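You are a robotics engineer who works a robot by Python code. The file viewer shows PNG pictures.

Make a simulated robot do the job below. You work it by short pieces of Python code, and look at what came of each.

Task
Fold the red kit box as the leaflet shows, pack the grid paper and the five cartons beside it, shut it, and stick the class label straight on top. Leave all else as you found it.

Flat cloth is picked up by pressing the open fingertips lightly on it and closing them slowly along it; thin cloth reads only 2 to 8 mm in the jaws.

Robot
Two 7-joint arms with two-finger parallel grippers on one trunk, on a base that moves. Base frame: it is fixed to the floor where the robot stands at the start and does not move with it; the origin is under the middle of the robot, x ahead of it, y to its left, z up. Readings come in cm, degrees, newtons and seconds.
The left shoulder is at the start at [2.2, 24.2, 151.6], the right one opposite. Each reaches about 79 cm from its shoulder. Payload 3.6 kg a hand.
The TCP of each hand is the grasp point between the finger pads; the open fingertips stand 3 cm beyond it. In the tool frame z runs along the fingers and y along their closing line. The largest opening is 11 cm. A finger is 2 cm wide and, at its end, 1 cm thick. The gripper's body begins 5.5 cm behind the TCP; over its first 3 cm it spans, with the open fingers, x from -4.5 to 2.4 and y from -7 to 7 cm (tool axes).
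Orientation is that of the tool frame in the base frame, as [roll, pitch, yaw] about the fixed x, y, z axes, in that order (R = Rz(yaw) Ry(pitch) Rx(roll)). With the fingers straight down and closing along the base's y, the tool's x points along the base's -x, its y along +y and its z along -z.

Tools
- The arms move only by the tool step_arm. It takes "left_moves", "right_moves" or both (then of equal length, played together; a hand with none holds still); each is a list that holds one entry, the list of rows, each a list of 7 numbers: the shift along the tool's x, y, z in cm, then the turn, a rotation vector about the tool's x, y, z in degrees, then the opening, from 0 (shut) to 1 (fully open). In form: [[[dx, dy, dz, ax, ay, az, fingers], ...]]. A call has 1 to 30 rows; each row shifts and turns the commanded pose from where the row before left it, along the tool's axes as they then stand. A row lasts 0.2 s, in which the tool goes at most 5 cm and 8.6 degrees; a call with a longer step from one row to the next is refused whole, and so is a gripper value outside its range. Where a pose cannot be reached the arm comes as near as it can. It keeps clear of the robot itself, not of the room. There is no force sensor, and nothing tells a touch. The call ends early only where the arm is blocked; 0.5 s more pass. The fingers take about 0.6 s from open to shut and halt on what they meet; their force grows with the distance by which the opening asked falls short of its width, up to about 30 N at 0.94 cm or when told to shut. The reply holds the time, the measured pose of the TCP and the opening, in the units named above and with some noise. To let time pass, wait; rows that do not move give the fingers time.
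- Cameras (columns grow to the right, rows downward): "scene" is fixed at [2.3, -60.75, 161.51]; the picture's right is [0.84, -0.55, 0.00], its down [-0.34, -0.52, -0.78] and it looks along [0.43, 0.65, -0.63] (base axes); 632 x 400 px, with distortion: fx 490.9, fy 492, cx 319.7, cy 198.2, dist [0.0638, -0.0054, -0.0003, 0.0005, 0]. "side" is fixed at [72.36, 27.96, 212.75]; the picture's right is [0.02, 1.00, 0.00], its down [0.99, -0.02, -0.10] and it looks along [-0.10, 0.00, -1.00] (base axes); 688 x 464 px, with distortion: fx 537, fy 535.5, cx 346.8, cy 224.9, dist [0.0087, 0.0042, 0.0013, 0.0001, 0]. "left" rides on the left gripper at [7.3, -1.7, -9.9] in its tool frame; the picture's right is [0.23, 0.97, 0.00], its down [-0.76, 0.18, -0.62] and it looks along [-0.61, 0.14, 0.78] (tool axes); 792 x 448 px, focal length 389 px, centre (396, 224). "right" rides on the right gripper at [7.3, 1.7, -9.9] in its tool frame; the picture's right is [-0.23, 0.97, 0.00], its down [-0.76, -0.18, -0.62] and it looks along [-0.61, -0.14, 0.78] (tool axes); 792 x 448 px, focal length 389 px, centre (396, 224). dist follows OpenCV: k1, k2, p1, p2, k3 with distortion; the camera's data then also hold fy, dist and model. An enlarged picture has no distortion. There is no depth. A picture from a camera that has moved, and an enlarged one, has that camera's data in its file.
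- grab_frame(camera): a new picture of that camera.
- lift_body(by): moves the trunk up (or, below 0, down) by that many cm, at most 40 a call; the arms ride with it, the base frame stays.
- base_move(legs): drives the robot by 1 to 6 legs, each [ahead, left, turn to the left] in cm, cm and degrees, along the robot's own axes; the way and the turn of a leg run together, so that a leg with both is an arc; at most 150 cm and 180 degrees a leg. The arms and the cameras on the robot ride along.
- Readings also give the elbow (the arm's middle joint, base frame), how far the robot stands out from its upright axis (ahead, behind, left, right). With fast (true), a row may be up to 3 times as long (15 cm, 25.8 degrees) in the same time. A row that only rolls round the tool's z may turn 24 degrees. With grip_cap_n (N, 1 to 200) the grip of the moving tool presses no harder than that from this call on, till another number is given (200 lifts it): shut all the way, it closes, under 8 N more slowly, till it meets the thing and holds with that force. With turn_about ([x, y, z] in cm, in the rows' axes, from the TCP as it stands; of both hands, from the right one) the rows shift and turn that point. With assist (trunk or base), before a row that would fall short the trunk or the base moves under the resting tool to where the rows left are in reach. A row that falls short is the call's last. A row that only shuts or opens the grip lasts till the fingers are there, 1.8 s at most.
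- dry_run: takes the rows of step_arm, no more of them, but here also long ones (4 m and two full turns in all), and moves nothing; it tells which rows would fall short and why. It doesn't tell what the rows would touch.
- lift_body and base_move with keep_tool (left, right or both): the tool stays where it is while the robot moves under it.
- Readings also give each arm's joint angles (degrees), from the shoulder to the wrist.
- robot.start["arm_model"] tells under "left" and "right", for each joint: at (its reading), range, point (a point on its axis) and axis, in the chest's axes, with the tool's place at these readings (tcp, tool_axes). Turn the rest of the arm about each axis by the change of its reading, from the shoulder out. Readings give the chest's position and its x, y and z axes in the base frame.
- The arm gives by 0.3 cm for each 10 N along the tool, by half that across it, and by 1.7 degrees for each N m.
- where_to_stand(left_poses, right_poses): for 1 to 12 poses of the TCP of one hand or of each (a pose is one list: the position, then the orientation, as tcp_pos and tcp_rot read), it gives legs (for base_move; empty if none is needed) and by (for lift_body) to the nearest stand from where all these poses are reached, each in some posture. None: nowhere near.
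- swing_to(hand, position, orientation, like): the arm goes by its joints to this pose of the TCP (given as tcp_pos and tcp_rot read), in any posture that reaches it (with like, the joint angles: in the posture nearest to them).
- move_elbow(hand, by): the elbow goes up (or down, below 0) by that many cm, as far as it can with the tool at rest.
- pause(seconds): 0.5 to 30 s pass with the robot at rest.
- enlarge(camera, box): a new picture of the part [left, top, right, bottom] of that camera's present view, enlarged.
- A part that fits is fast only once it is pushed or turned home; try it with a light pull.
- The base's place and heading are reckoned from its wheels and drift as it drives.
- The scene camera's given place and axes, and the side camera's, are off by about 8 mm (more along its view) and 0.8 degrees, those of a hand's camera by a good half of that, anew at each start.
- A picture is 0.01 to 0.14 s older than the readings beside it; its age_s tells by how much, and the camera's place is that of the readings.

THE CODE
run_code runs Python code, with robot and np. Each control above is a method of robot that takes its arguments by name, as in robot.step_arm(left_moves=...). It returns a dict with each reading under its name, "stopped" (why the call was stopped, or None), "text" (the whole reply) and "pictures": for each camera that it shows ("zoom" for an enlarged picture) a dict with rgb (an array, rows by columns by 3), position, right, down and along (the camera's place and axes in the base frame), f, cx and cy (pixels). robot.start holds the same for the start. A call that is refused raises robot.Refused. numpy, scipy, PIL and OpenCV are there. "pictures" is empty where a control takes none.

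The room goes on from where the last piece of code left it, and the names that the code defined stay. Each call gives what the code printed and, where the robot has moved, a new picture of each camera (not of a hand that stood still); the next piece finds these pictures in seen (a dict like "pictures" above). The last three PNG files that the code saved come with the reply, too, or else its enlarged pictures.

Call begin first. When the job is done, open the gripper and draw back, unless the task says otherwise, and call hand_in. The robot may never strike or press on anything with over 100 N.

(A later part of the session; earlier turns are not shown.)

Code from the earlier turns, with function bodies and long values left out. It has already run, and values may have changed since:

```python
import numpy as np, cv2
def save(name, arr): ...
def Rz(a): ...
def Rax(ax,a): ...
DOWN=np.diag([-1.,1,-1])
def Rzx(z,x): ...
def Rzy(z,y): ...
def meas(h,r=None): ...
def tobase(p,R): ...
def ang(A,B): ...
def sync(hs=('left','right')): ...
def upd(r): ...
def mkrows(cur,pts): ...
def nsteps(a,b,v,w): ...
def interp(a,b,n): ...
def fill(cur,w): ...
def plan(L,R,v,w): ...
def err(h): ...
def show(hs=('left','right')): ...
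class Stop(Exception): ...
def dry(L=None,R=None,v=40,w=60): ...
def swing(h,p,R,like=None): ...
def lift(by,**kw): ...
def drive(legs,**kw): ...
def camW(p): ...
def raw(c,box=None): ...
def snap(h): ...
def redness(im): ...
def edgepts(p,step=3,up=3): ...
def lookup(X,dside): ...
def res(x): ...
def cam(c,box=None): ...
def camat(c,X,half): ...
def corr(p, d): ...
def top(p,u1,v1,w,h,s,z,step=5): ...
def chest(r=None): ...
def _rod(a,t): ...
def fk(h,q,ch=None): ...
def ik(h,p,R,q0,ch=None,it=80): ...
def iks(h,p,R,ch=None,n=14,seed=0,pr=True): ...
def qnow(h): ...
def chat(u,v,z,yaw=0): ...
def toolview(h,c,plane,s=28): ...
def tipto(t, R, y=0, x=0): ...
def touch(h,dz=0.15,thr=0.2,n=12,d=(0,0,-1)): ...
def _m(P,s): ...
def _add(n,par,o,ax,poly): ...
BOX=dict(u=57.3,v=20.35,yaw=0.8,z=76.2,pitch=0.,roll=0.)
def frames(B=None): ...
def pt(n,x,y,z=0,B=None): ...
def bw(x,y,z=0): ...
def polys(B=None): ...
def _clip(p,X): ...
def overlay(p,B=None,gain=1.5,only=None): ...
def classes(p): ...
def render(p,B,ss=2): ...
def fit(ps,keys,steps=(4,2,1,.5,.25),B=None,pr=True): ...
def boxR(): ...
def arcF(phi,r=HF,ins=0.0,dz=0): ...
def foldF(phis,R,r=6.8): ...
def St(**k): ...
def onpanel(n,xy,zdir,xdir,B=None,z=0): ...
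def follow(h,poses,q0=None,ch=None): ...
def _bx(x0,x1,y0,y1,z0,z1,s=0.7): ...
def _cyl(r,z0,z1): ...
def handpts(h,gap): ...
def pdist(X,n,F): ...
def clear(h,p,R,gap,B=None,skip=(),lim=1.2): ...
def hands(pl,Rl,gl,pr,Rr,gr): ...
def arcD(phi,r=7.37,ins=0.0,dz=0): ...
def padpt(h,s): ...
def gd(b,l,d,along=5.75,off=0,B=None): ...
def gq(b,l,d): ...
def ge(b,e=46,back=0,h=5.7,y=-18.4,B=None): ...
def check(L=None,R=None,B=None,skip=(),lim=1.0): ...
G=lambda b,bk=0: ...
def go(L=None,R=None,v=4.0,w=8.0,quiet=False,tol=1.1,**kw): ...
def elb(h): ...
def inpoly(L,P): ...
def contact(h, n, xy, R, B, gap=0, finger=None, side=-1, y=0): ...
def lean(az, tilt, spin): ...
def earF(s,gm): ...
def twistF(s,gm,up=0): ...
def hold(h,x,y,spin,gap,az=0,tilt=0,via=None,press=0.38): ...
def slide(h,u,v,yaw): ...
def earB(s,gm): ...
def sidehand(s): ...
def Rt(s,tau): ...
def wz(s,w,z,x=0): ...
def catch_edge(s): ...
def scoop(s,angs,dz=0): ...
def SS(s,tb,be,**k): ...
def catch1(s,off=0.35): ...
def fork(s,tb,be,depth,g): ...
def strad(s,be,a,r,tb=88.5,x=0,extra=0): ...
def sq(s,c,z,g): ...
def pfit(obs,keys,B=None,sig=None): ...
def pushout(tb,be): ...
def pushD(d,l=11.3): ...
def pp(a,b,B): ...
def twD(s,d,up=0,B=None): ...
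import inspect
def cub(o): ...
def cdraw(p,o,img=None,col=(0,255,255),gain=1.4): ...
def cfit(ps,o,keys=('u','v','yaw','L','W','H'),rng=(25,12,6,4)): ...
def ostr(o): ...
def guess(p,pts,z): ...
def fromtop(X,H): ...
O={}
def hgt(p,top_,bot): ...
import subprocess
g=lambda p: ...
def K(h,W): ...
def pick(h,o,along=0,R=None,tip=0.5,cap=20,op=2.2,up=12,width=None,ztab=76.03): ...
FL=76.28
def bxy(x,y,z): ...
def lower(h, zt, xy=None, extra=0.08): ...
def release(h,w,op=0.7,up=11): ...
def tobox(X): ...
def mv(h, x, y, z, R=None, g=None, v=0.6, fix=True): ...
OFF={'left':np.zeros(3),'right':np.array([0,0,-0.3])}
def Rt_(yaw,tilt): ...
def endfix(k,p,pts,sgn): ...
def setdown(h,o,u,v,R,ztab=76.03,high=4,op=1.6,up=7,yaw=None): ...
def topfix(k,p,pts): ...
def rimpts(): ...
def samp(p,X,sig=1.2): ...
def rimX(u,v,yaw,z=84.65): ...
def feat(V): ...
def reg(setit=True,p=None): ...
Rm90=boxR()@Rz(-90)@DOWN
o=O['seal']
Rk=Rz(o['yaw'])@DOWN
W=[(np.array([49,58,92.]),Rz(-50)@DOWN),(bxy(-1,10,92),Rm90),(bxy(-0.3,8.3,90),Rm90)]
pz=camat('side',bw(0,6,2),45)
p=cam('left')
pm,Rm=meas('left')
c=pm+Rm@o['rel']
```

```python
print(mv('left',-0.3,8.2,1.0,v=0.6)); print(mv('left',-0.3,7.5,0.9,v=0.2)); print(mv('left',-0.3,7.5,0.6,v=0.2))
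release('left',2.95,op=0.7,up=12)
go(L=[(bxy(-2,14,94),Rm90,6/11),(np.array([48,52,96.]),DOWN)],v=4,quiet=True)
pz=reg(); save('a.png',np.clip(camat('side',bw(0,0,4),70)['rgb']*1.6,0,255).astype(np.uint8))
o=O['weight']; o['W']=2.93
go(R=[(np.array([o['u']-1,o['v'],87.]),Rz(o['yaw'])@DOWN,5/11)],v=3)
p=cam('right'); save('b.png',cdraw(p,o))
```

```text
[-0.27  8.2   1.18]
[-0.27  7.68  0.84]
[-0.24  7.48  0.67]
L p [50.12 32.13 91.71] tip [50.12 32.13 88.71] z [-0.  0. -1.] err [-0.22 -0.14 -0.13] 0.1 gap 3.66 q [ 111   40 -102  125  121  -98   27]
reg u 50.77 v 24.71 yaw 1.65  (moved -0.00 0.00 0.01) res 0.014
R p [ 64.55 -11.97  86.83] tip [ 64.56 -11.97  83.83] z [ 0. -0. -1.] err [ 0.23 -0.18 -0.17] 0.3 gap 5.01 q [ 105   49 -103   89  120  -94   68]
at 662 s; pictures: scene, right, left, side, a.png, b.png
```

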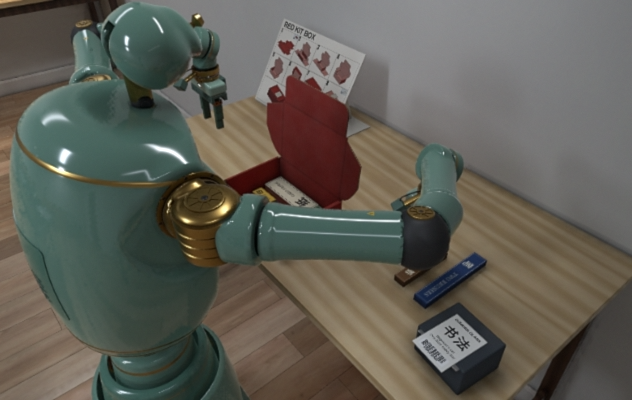

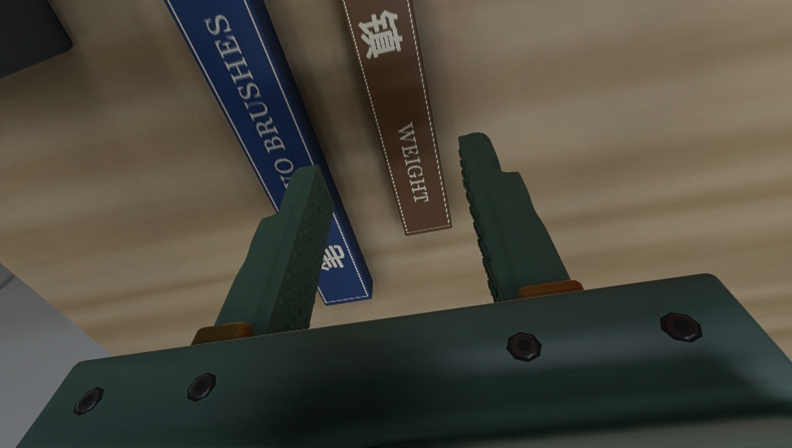

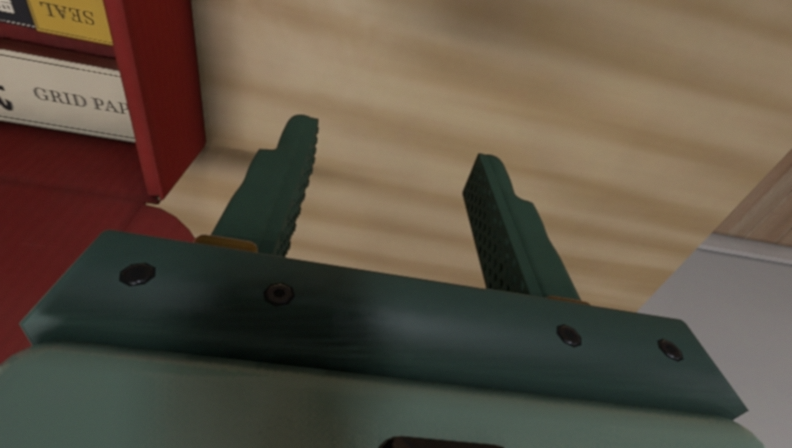

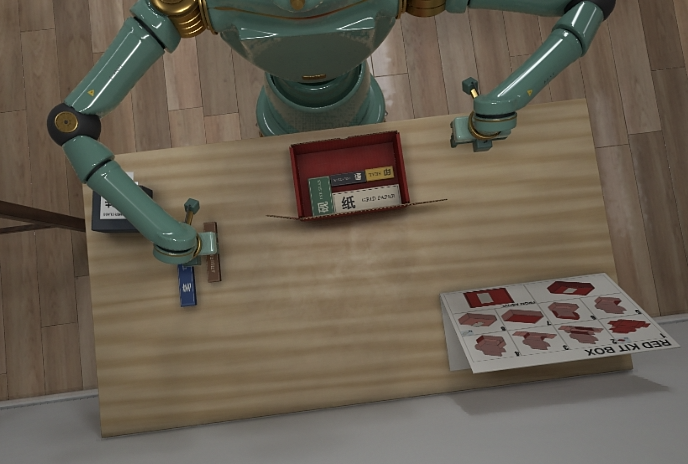

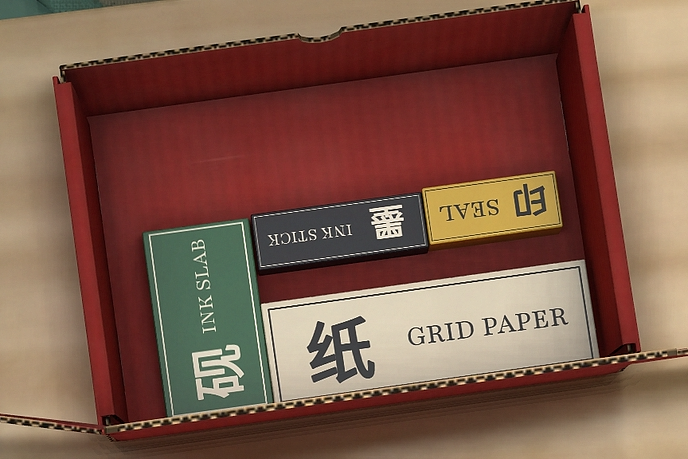

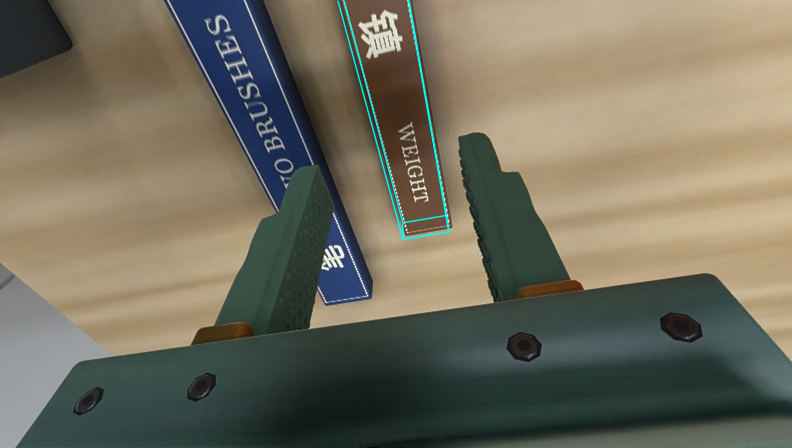

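```python
o['u']-=0.25; o['v']+=0.1
pick('right',o,cap=25,up=4,tip=0.65)
R90=boxR()@Rz(90)@DOWN; R0=boxR()@DOWN
W=[(np.array([54,-8,91.]),Rz(40)@DOWN),(np.array([48,2,92.]),R90),(bxy(-4.6,3.4,91),R90)]
check(R=W+[(bxy(-4.6,3.4,FL+3.6),R90)],lim=1.5)
go(R=W,v=3.5,quiet=True); OFF['right']=err('right')[0].copy()
print(mv('right',-4.65,3.4,5,v=1.5)); print(mv('right',-4.65,3.4,1.3,v=0.7))
pz=camat('side',bw(0,0,4),70); save('a.png',np.clip(pz['rgb']*1.7,0,255).astype(np.uint8))
```

```text
R p [ 65.1  -11.62  79.85] tip [ 65.1  -11.61  76.85] z [ 0.    0.01 -1.  ] err [ 0.1  -0.12  0.04] 0.4 gap 2.95 q [  96   46 -102   84  112  -86   63]
rel [0.03 0.   3.82]
R p [ 65.18 -11.81  83.49] tip [ 65.18 -11.8   80.49] z [ 0.    0.01 -1.  ] err [ 0.11 -0.13 -0.19] 0.4 gap 2.95 q [ 100   47 -102   86  116  -91   65]
n 45 hands 13.4 {'r:f1-table': (0.8, 44), 'r:f1-base': (0.7, 44), 'r:f0-table': (0.8, 44), 'r:f0-base': (0.7, 44), 'r:rail-front': (1.0, 44)}
[-4.6   3.54  4.77]
[-4.52  3.51  1.51]
at 675 s; pictures: scene, right, side, a.png
```

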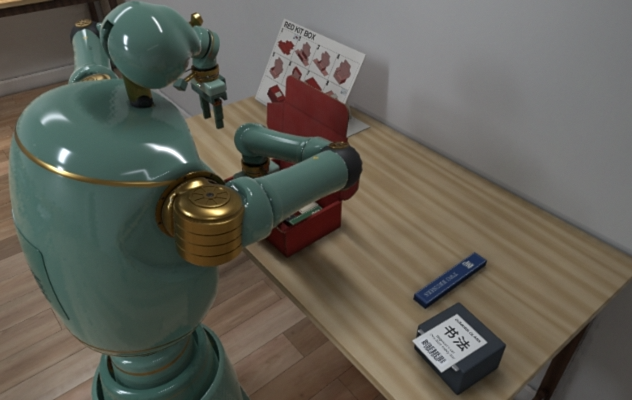

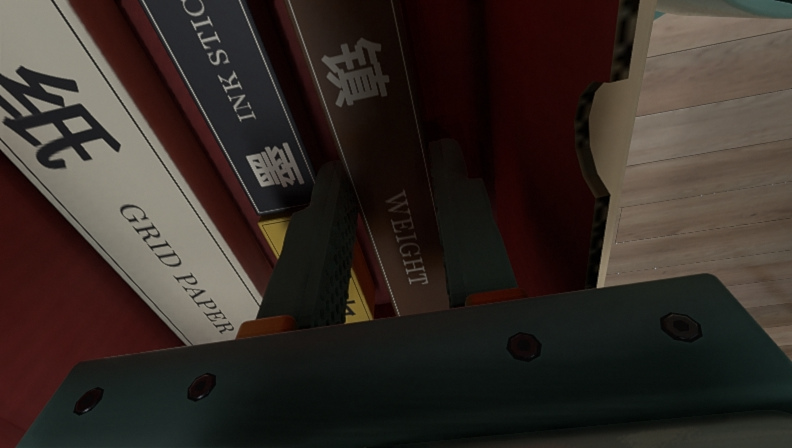

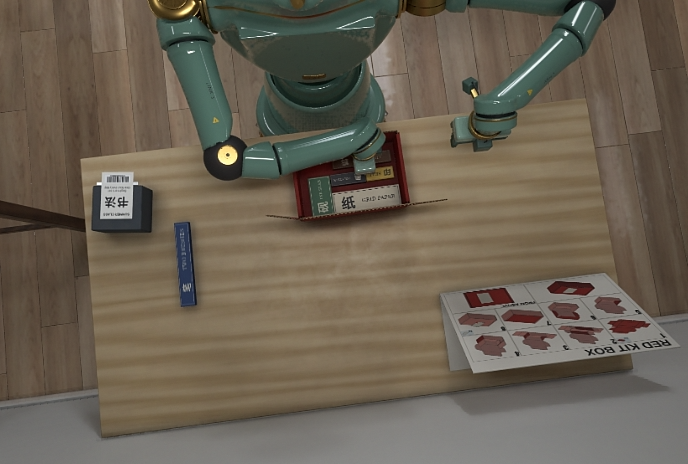

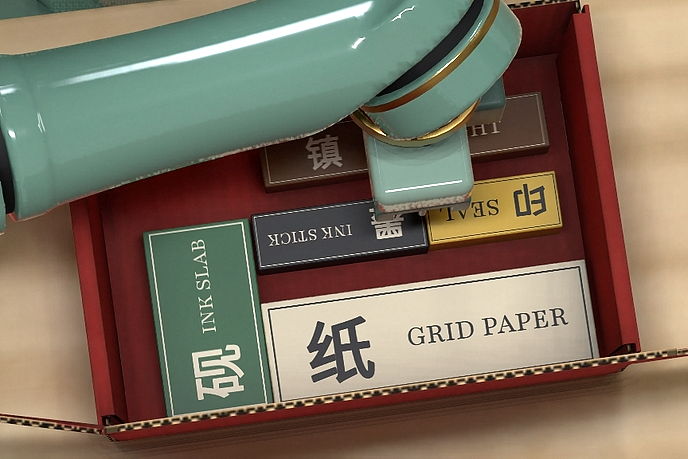

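```python
print(mv('right',-4.65,3.15,1.0,v=0.3)); print(mv('right',-4.65,3.15,0.75,v=0.2))
release('right',2.95,op=0.6,up=10)
gp=7.0
xs=-6.55-1-gp/2   # TCP x when the back of the rear fingertip is at x=-6.55
W=[(bxy(xs,3.15,FL+3+10),R90,gp/11),(bxy(xs,3.15,FL+3+0.8),R90),(bxy(xs+3.55,3.15,FL+3+0.8),R90)]
check(R=W,lim=1.2); dry(R=W)
pz=camat('side',bw(0,0,4),70); save('a.png',np.clip(pz['rgb']*1.7,0,255).astype(np.uint8))
```

```text
[-4.46  3.2   0.99]
[-4.54  3.17  0.73]
R p [46.   27.6  89.97] tip [46.   27.61 86.97] z [-0.  0. -1.] err [ 0.08 -0.24  0.  ] 0.2 gap 3.59 q [106  -4 -97 100 122 -98  41]
n 15 hands 13.7 {'r:f1-table': (1.0, 11), 'r:f0-table': (1.0, 11), 'r:f0-base': (0.9, 11), 'r:rail-front': (1.2, 14)}
every row is in reach
at 680 s; pictures: scene, right, side, a.png
```

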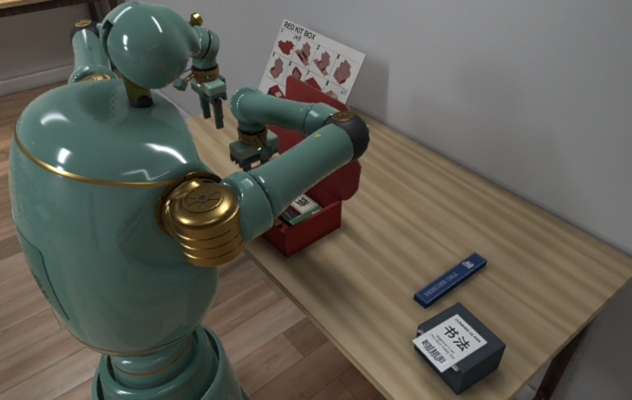

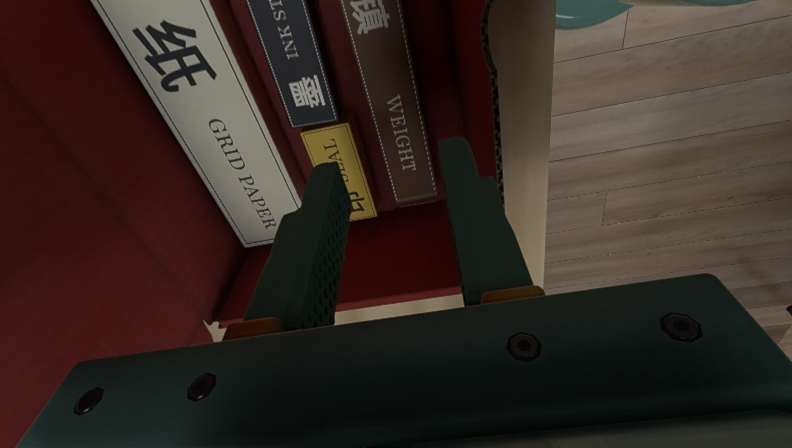

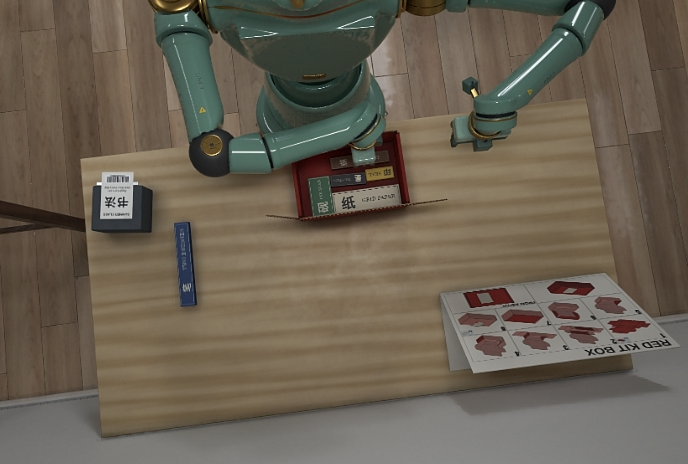

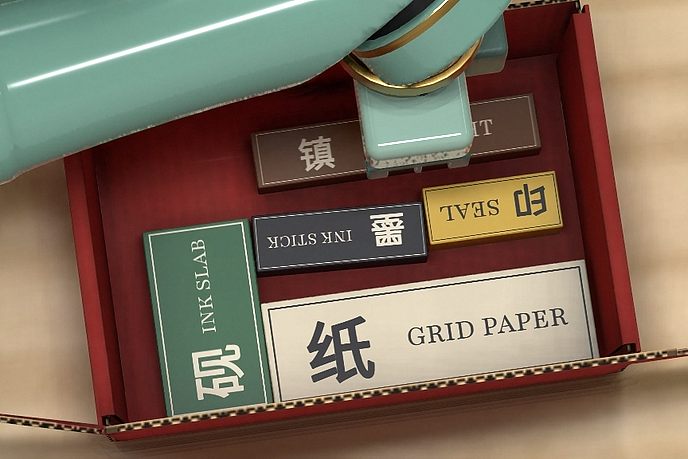

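```python
go(R=[(bxy(-3,3.15,92),R90,gp/11)],v=2,quiet=True)
drive([[-3.2,0,0]])
go(R=[(bxy(xs,3.15,90),R90,gp/11)],v=2,quiet=True); OFF['right']=err('right')[0].copy()
print(mv('right',xs,3.15,4,v=1.5)); 
p=cam('right'); save('a.png',overlay(p,BOX,1.8))
```

```text
drive None [ 5.77 19.36  0.  ] -1.2000000000000002
L p [44.46 52.05 96.05] tip [44.47 52.06 93.05] z [ 0.01  0.01 -1.  ] err [0. 0. 0.] 0.0 gap 6.02 q [ 129   79 -110  131  133 -111   89]
R p [44.41 27.8  92.06] tip [44.42 27.81 89.06] z [ 0.  0. -1.] err [0. 0. 0.] 0.0 gap 7.01 q [ 108   -3  -95   97  126 -101   39]
[-11.07   3.2    3.96]
at 685 s; pictures: scene, right, left, side, a.png
```

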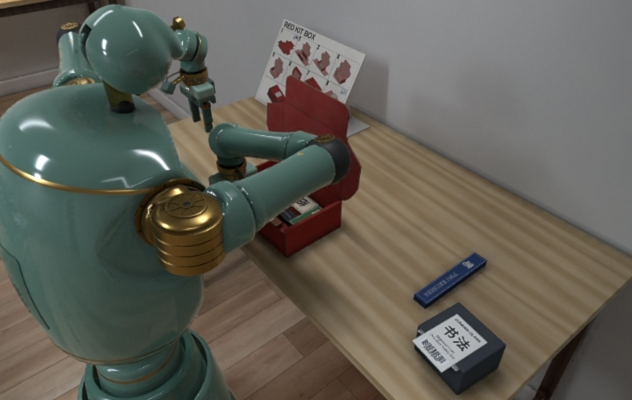

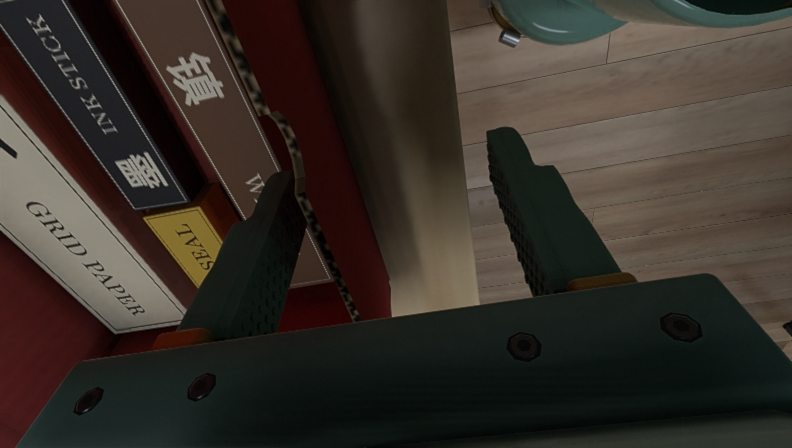

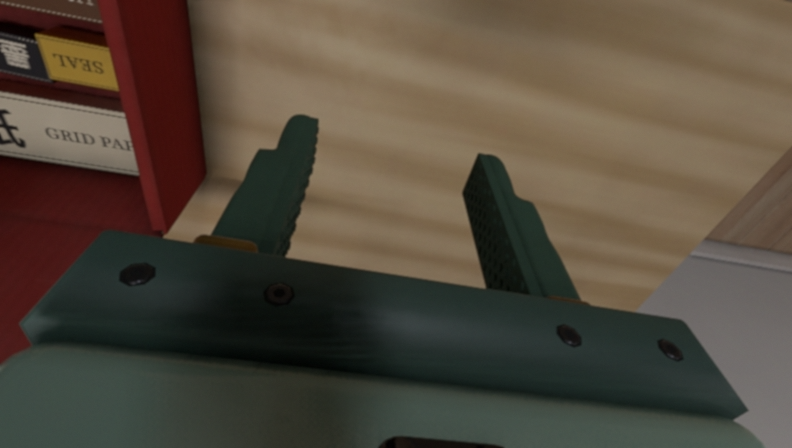

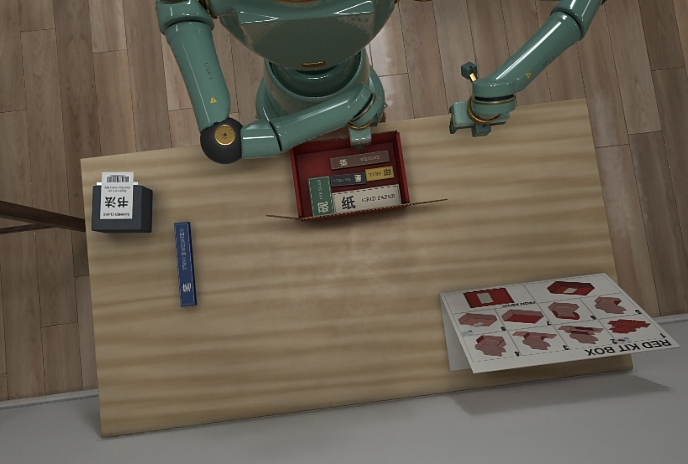

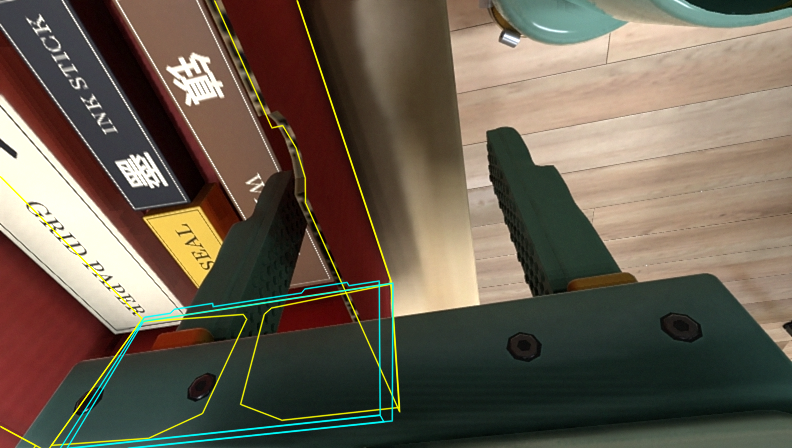

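```python
print(mv('right',xs,3.15,0.9,v=0.6)); print(mv('right',xs+3.0,3.15,0.8,v=0.3)); print(mv('right',xs+3.5,3.15,0.8,v=0.15))
pz=camat('side',bw(0,0,4),70); save('a.png',np.clip(pz['rgb']*1.7,0,255).astype(np.uint8))
```

```text
[-11.02   3.16   1.02]
[-8.08  3.21  0.75]
[-7.62  3.21  0.74]
at 690 s; pictures: scene, right, side, a.png
```

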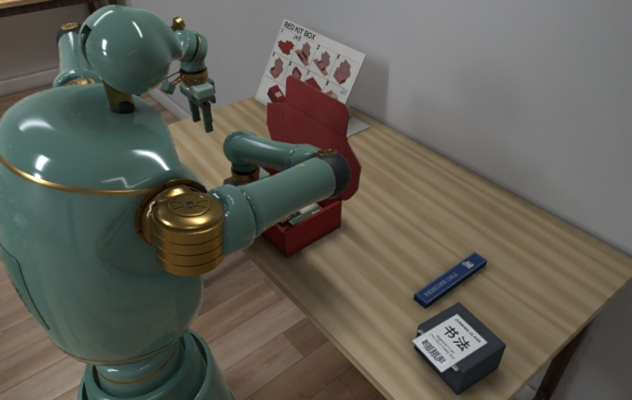

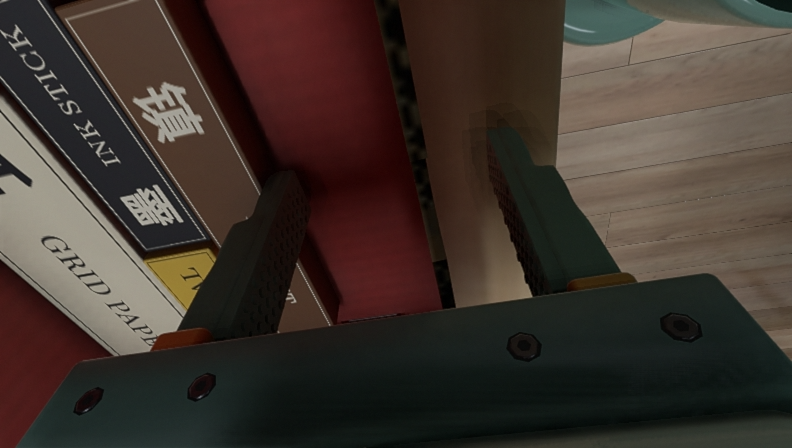

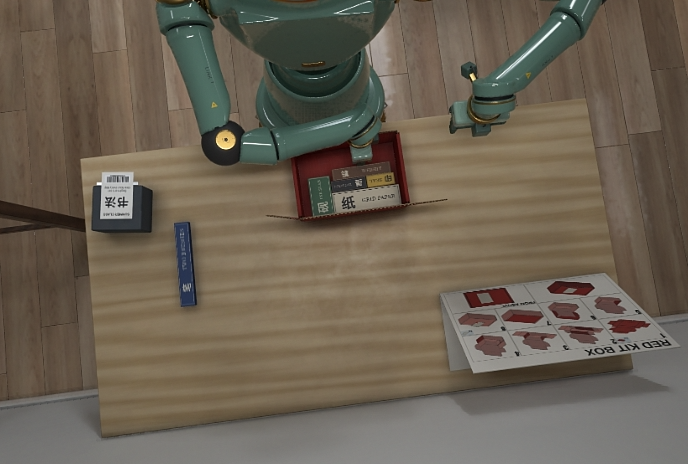

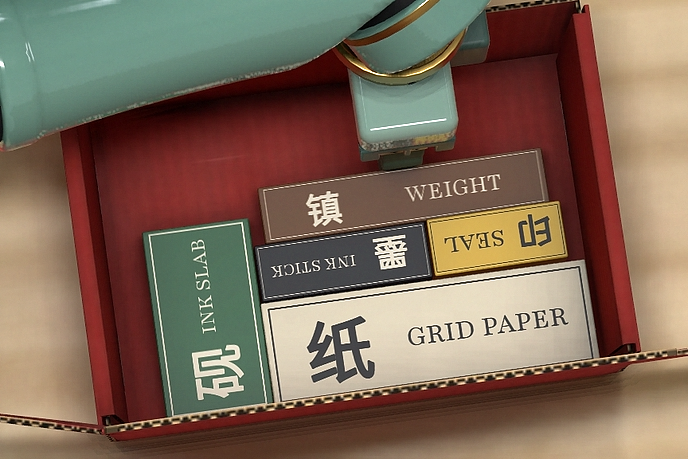

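```python
print(tobox(guess(pz,[(259,188),(540,149)],FL+1.7)))
mv('right',xs+2.6,3.15,0.8,v=0.5,fix=False); mv('right',xs+2.6,3.15,12,v=2,fix=False)
o=O['brush']; o['W']=3.53
go(R=[(np.array([48,4,93.]),R90,5.6/11),(np.array([52,-10,92.]),Rz(30)@DOWN),(np.array([o['u']-6.5,o['v'],87.]),Rz(o['yaw'])@DOWN)],v=3.5)
p=cam('right'); save('a.png',cdraw(p,o)); reg()
```

```text
[[-3.23 -4.06  1.78]
 [-3.25 10.74  1.78]]
R p [ 60.83 -18.95  87.1 ] tip [ 60.83 -18.95  84.1 ] z [-0.  0. -1.] err [-0.12 -0.27  0.1 ] 0.2 gap 5.58 q [ 105   56 -103   86  121  -94   58]
reg u 50.76 v 24.71 yaw 1.71  (moved -0.01 -0.01 0.05) res 0.014
at 696 s; pictures: scene, right, side, a.png
```

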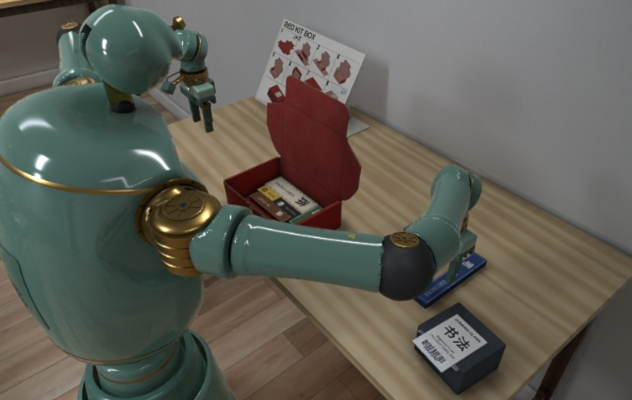

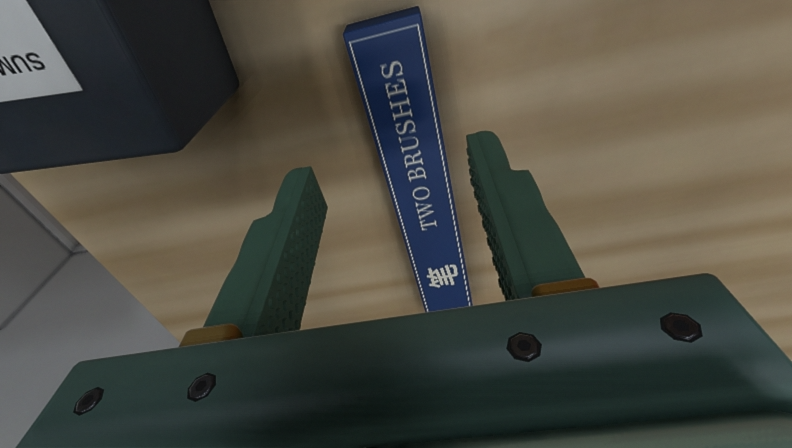

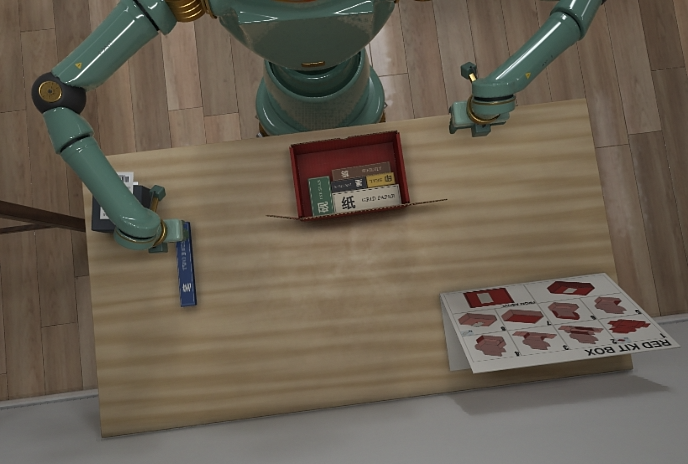

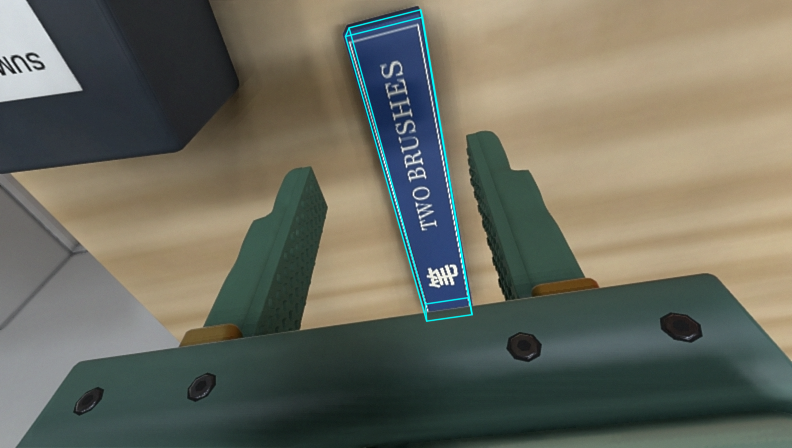

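```python
o['u']-=0.1
pick('right',o,along=-5.7,cap=28,up=4,tip=0.55)
R90=boxR()@Rz(90)@DOWN
W=[(np.array([58,-17,92.]),Rz(10)@DOWN),(np.array([50,-15,93.]),R90),(bxy(-5.2,-5.7,92),R90)]
check(R=W+[(bxy(-5.2,-5.7,FL+3.6),R90)],lim=1.5)
go(R=W,v=3,w=6,quiet=True); OFF['right']=err('right')[0].copy()
print(mv('right',-5.2,-5.7,6,v=1.2)); print(mv('right',-5.2,-5.7,3.2,v=0.7))
pz=camat('side',bw(0,0,4),70); save('a.png',np.clip(pz['rgb']*1.7,0,255).astype(np.uint8))
```

```text
R p [ 61.6  -18.77  79.71] tip [ 61.59 -18.77  76.71] z [-0.  0. -1.] err [-0.06 -0.14  0.13] 0.1 gap 3.52 q [  95   52 -102   79  114  -85   52]
rel [-5.76  0.    3.67]
R p [ 61.64 -18.7   83.83] tip [ 61.64 -18.7   80.83] z [-0.  0. -1.] err [-0.01 -0.07  0.25] 0.1 gap 3.52 q [ 100   54 -102   82  117  -91   55]
n 53 hands 22.5 {'r:f1-table': (0.8, 52), 'r:f1-base': (0.7, 52), 'r:f0-table': (0.8, 52), 'r:f0-base': (0.7, 52), 'r:rail-front': (1.0, 52)}
[-5.23 -5.69  5.85]
[-4.88 -5.7   3.23]
at 711 s; pictures: scene, right, side, a.png
```

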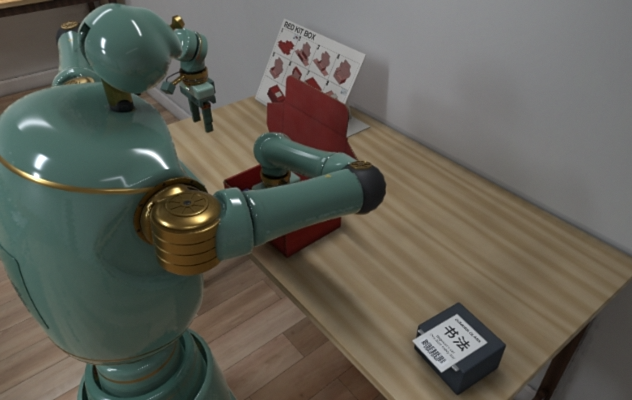

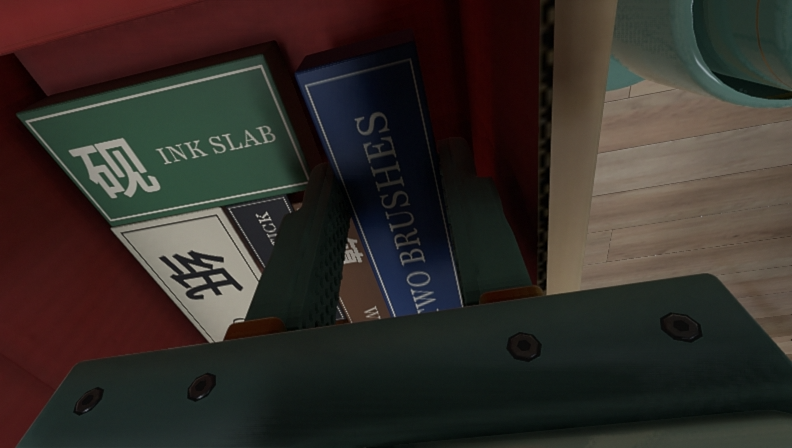

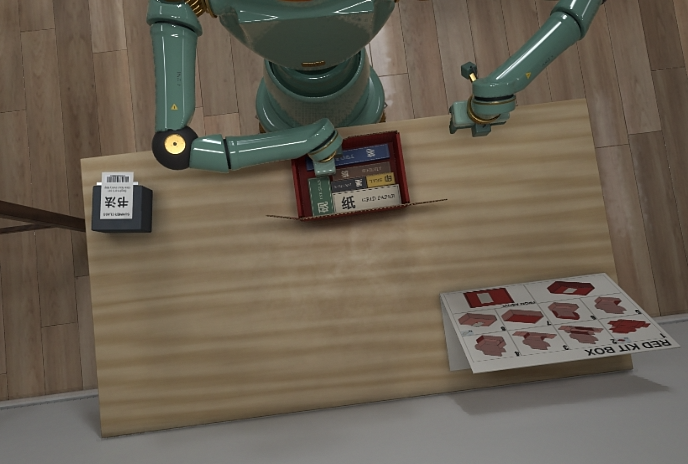

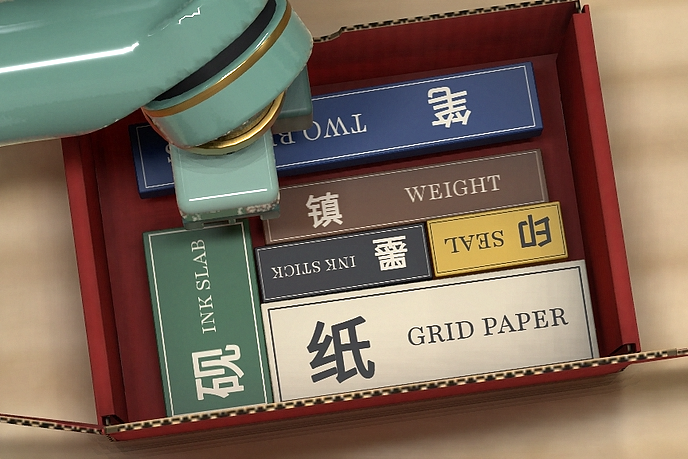

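```python
print(tobox(guess(pz,[(542,134),(142,199)],FL+2.56)), tobox(guess(pz,[(541,128),(140,192),(531,62),(129,126)],FL+4.26)))
print(tobox(guess(pz,[(540,149)],FL+1.7)),tobox(guess(pz,[(556,55)],FL)))
pm,Rm=meas('right'); print(boxR().T@Rm)
p=cam('right'); print(tobox(guess(p,[(268,51),(310,186)],FL+1.85)), tobox(guess(p,[(294,76),(414,42)],FL+4.26)))
```

```text
[[ -3.83  10.87   2.64]
 [ -3.32 -10.12   2.64]] [[ -3.8   10.67   4.34]
 [ -3.35 -10.09   4.34]
 [ -7.27  10.67   4.34]
 [ -6.82 -10.2    4.34]]
[[-3.23 10.75  1.78]] [[-8.45 12.52  0.08]]
[[-0.   -1.   -0.01]
 [-1.    0.   -0.  ]
 [ 0.    0.01 -1.  ]]
[[ -1.93 -10.77   1.93]
 [ -1.41  -5.27   1.93]] [[ -3.25 -10.4    4.34]
 [ -6.89 -10.55   4.34]]
at 711 s; pictures: none, as the robot has not moved
```

```python
Rb=Rz(-1.2)@R90
print(mv('right',-5.05,-5.8,2.9,R=Rb,v=0.3)); print(mv('right',-5.05,-5.8,1.1,v=0.4)); print(mv('right',-5.0,-5.8,0.6,v=0.2))
pz=camat('side',bw(0,0,4),70); save('a.png',np.clip(pz['rgb']*1.7,0,255).astype(np.uint8))
```

```text
[-5.14 -5.85  2.95]
[-4.98 -5.92  1.12]
[-4.97 -5.82  0.76]
at 714 s; pictures: scene, right, side, a.png
```

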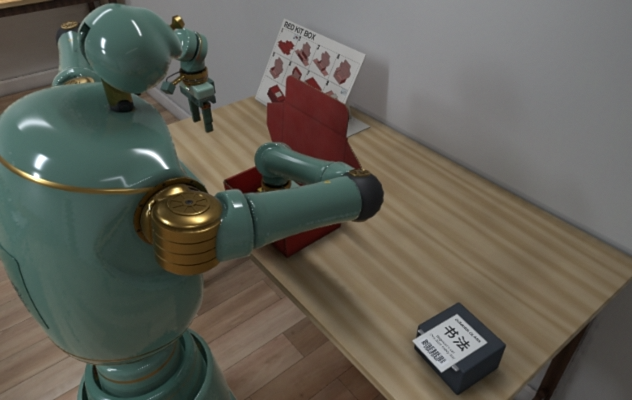

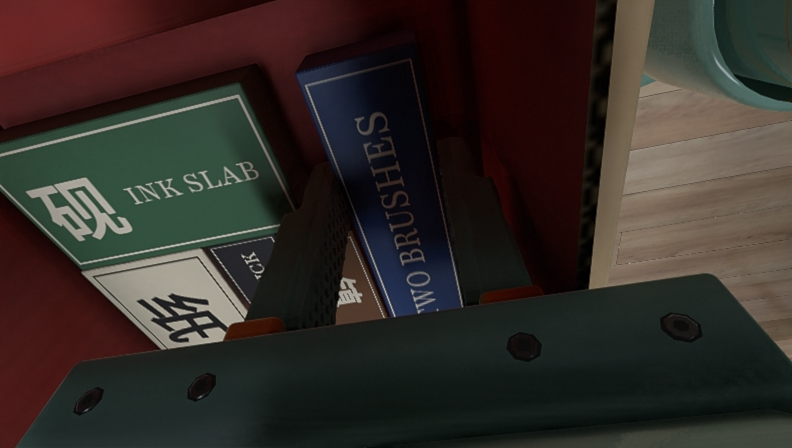

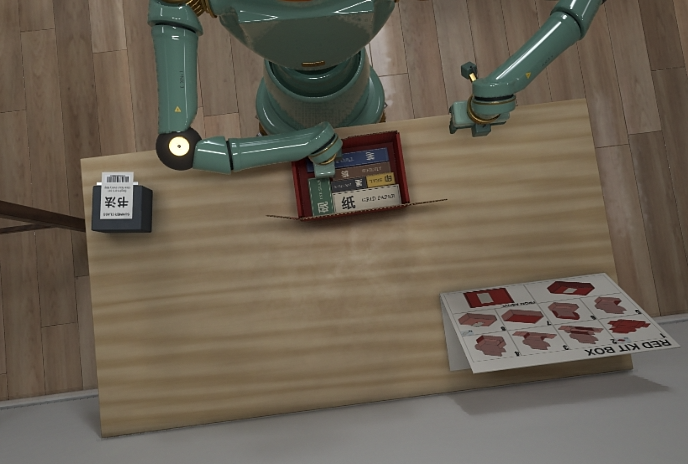

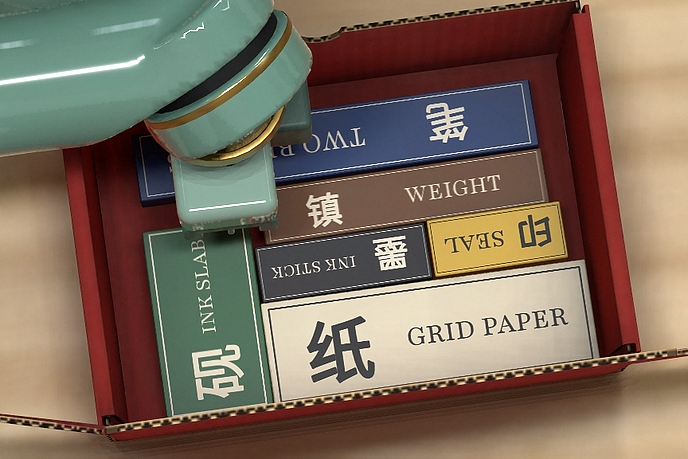

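```python
release('right',3.52,op=0.5,up=12)
go(R=[(np.array([47,0,94.]),Rz(45)@DOWN,5/11),(np.array([48,-6,94.]),DOWN)],v=3.5,quiet=True,grip_cap_n=200)
reg()
pz=camat('side',bw(0,0,4),75); save('a.png',np.clip(pz['rgb']*1.7,0,255).astype(np.uint8))
save('b.png',np.clip(camat('scene',bw(0,0,10),85)['rgb']*1.7,0,255).astype(np.uint8))
print(subprocess.run("grep -h -A8 '^def twD\\|^def pushD\\|^def onpanel\\|^def contact\\|^def frames\\|^def pp(' lib*.py | cut -c1-260",shell=True,capture_output=True,text=True).stdout)
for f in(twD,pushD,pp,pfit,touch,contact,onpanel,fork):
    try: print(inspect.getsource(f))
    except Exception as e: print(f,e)
```

```text
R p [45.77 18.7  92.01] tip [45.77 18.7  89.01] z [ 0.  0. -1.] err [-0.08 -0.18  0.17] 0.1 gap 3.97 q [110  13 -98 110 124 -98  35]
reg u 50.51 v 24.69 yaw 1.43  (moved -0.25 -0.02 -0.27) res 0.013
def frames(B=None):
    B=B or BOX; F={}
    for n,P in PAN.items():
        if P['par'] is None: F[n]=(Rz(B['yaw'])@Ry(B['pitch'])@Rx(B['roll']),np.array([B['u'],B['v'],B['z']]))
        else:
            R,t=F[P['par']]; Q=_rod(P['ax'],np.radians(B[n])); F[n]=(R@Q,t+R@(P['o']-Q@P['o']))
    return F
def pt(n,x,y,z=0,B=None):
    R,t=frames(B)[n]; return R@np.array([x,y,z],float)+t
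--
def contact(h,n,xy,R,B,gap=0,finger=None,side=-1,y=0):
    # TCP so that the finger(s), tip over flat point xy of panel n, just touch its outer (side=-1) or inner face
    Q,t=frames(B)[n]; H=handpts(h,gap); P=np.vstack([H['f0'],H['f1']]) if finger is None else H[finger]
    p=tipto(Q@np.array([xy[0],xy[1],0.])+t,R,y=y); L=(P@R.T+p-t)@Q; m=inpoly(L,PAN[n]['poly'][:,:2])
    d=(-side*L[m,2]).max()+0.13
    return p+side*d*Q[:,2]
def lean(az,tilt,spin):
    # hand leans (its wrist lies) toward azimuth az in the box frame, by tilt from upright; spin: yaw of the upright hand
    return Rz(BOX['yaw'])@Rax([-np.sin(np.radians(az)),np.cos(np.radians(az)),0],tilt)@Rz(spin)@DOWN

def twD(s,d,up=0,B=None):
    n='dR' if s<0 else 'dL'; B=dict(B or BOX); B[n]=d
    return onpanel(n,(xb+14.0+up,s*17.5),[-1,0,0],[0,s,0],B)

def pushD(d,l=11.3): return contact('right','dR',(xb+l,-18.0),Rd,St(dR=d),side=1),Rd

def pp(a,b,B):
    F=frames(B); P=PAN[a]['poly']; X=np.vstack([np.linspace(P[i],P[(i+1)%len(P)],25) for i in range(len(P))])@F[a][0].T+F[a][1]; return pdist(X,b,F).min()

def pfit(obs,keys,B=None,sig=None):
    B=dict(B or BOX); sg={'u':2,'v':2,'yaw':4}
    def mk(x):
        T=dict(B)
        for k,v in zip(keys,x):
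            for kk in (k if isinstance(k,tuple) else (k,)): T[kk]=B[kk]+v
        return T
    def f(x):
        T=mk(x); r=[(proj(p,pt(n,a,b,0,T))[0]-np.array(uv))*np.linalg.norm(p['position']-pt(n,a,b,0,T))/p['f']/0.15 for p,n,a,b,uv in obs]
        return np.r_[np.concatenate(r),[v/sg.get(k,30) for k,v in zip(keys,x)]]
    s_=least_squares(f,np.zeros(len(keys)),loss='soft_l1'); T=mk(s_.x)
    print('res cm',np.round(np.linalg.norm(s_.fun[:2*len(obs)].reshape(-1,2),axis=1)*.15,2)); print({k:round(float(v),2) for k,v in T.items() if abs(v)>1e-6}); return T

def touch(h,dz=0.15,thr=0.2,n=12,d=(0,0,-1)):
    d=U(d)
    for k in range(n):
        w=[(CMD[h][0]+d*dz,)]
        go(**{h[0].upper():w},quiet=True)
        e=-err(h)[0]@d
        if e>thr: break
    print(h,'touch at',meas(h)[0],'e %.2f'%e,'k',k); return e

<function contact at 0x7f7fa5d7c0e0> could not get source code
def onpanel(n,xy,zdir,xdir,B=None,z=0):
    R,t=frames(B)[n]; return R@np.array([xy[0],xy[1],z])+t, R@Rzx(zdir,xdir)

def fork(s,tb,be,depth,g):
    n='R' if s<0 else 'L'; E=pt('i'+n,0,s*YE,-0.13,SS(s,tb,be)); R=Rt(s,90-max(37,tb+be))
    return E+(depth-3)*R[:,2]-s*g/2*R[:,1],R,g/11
at 720 s; pictures: scene, right, side, a.png, b.png
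```

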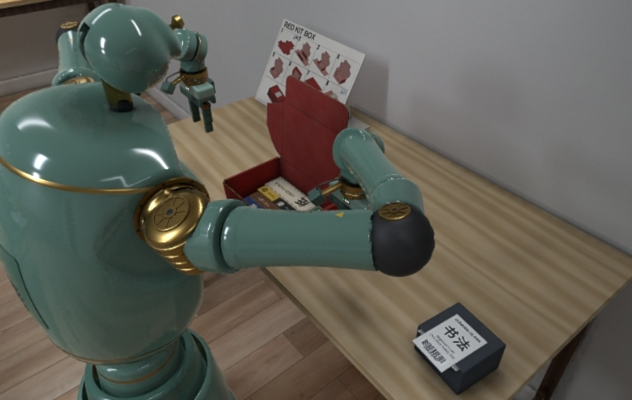

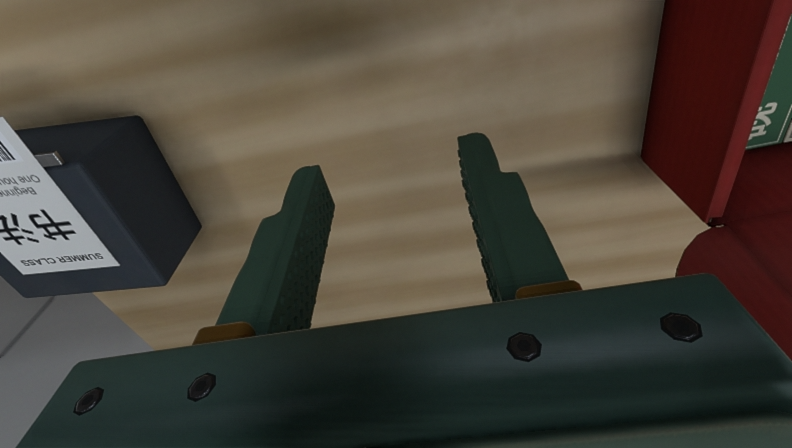

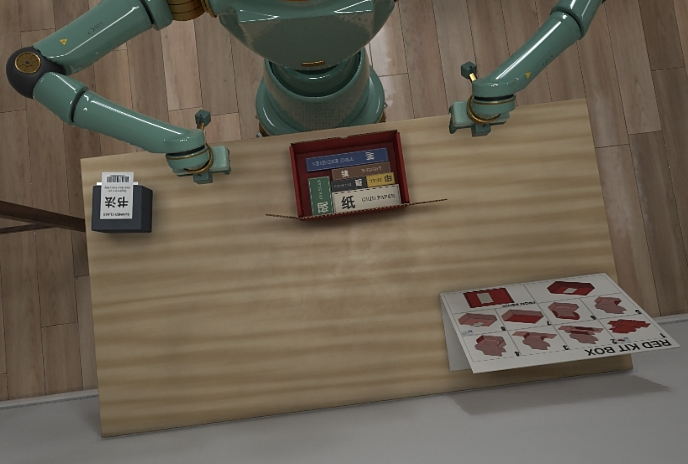

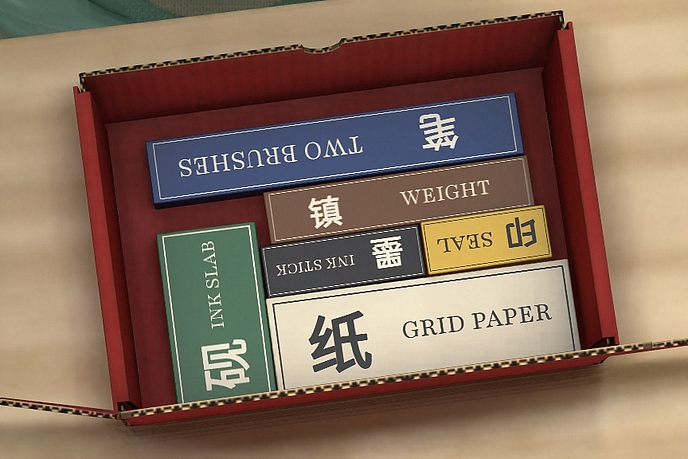

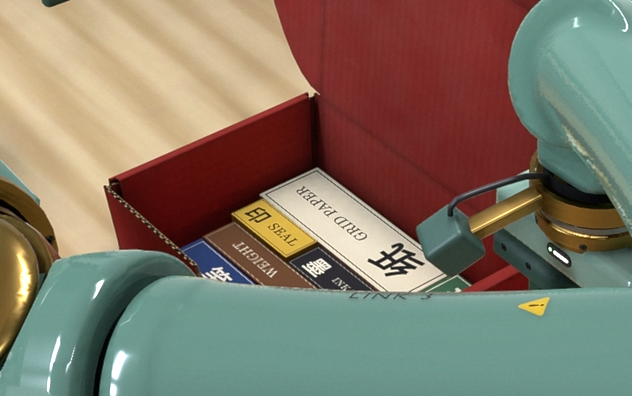

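```python
lift(14)
ps=camat('side',bw(8,0,16),125); pc=camat('scene',bw(8,0,18),95)
save('a.png',overlay(ps,BOX,1.6)); save('b.png',overlay(pc,BOX,1.6)); save('c.png',np.clip(pc['rgb']*1.6,0,255).astype(np.uint8))
```

```text
lift None [7.24, 19.95, 126.07] [-37.0, 39.3]
L p [ 44.63  52.01 110.07] tip [ 44.65  52.02 107.07] z [ 0.01  0.   -1.  ] err [0. 0. 0.] 0.0 gap 6.02 q [  96   73  -84  122  133 -117   89]
R p [ 48.06  -6.1  108.03] tip [ 48.06  -6.1  105.03] z [-0. -0. -1.] err [0. 0. 0.] 0.0 gap 4.98 q [ 111   53 -107  115  127  -99   89]
at 723 s; pictures: scene, right, left, side, a.png, b.png, c.png
```

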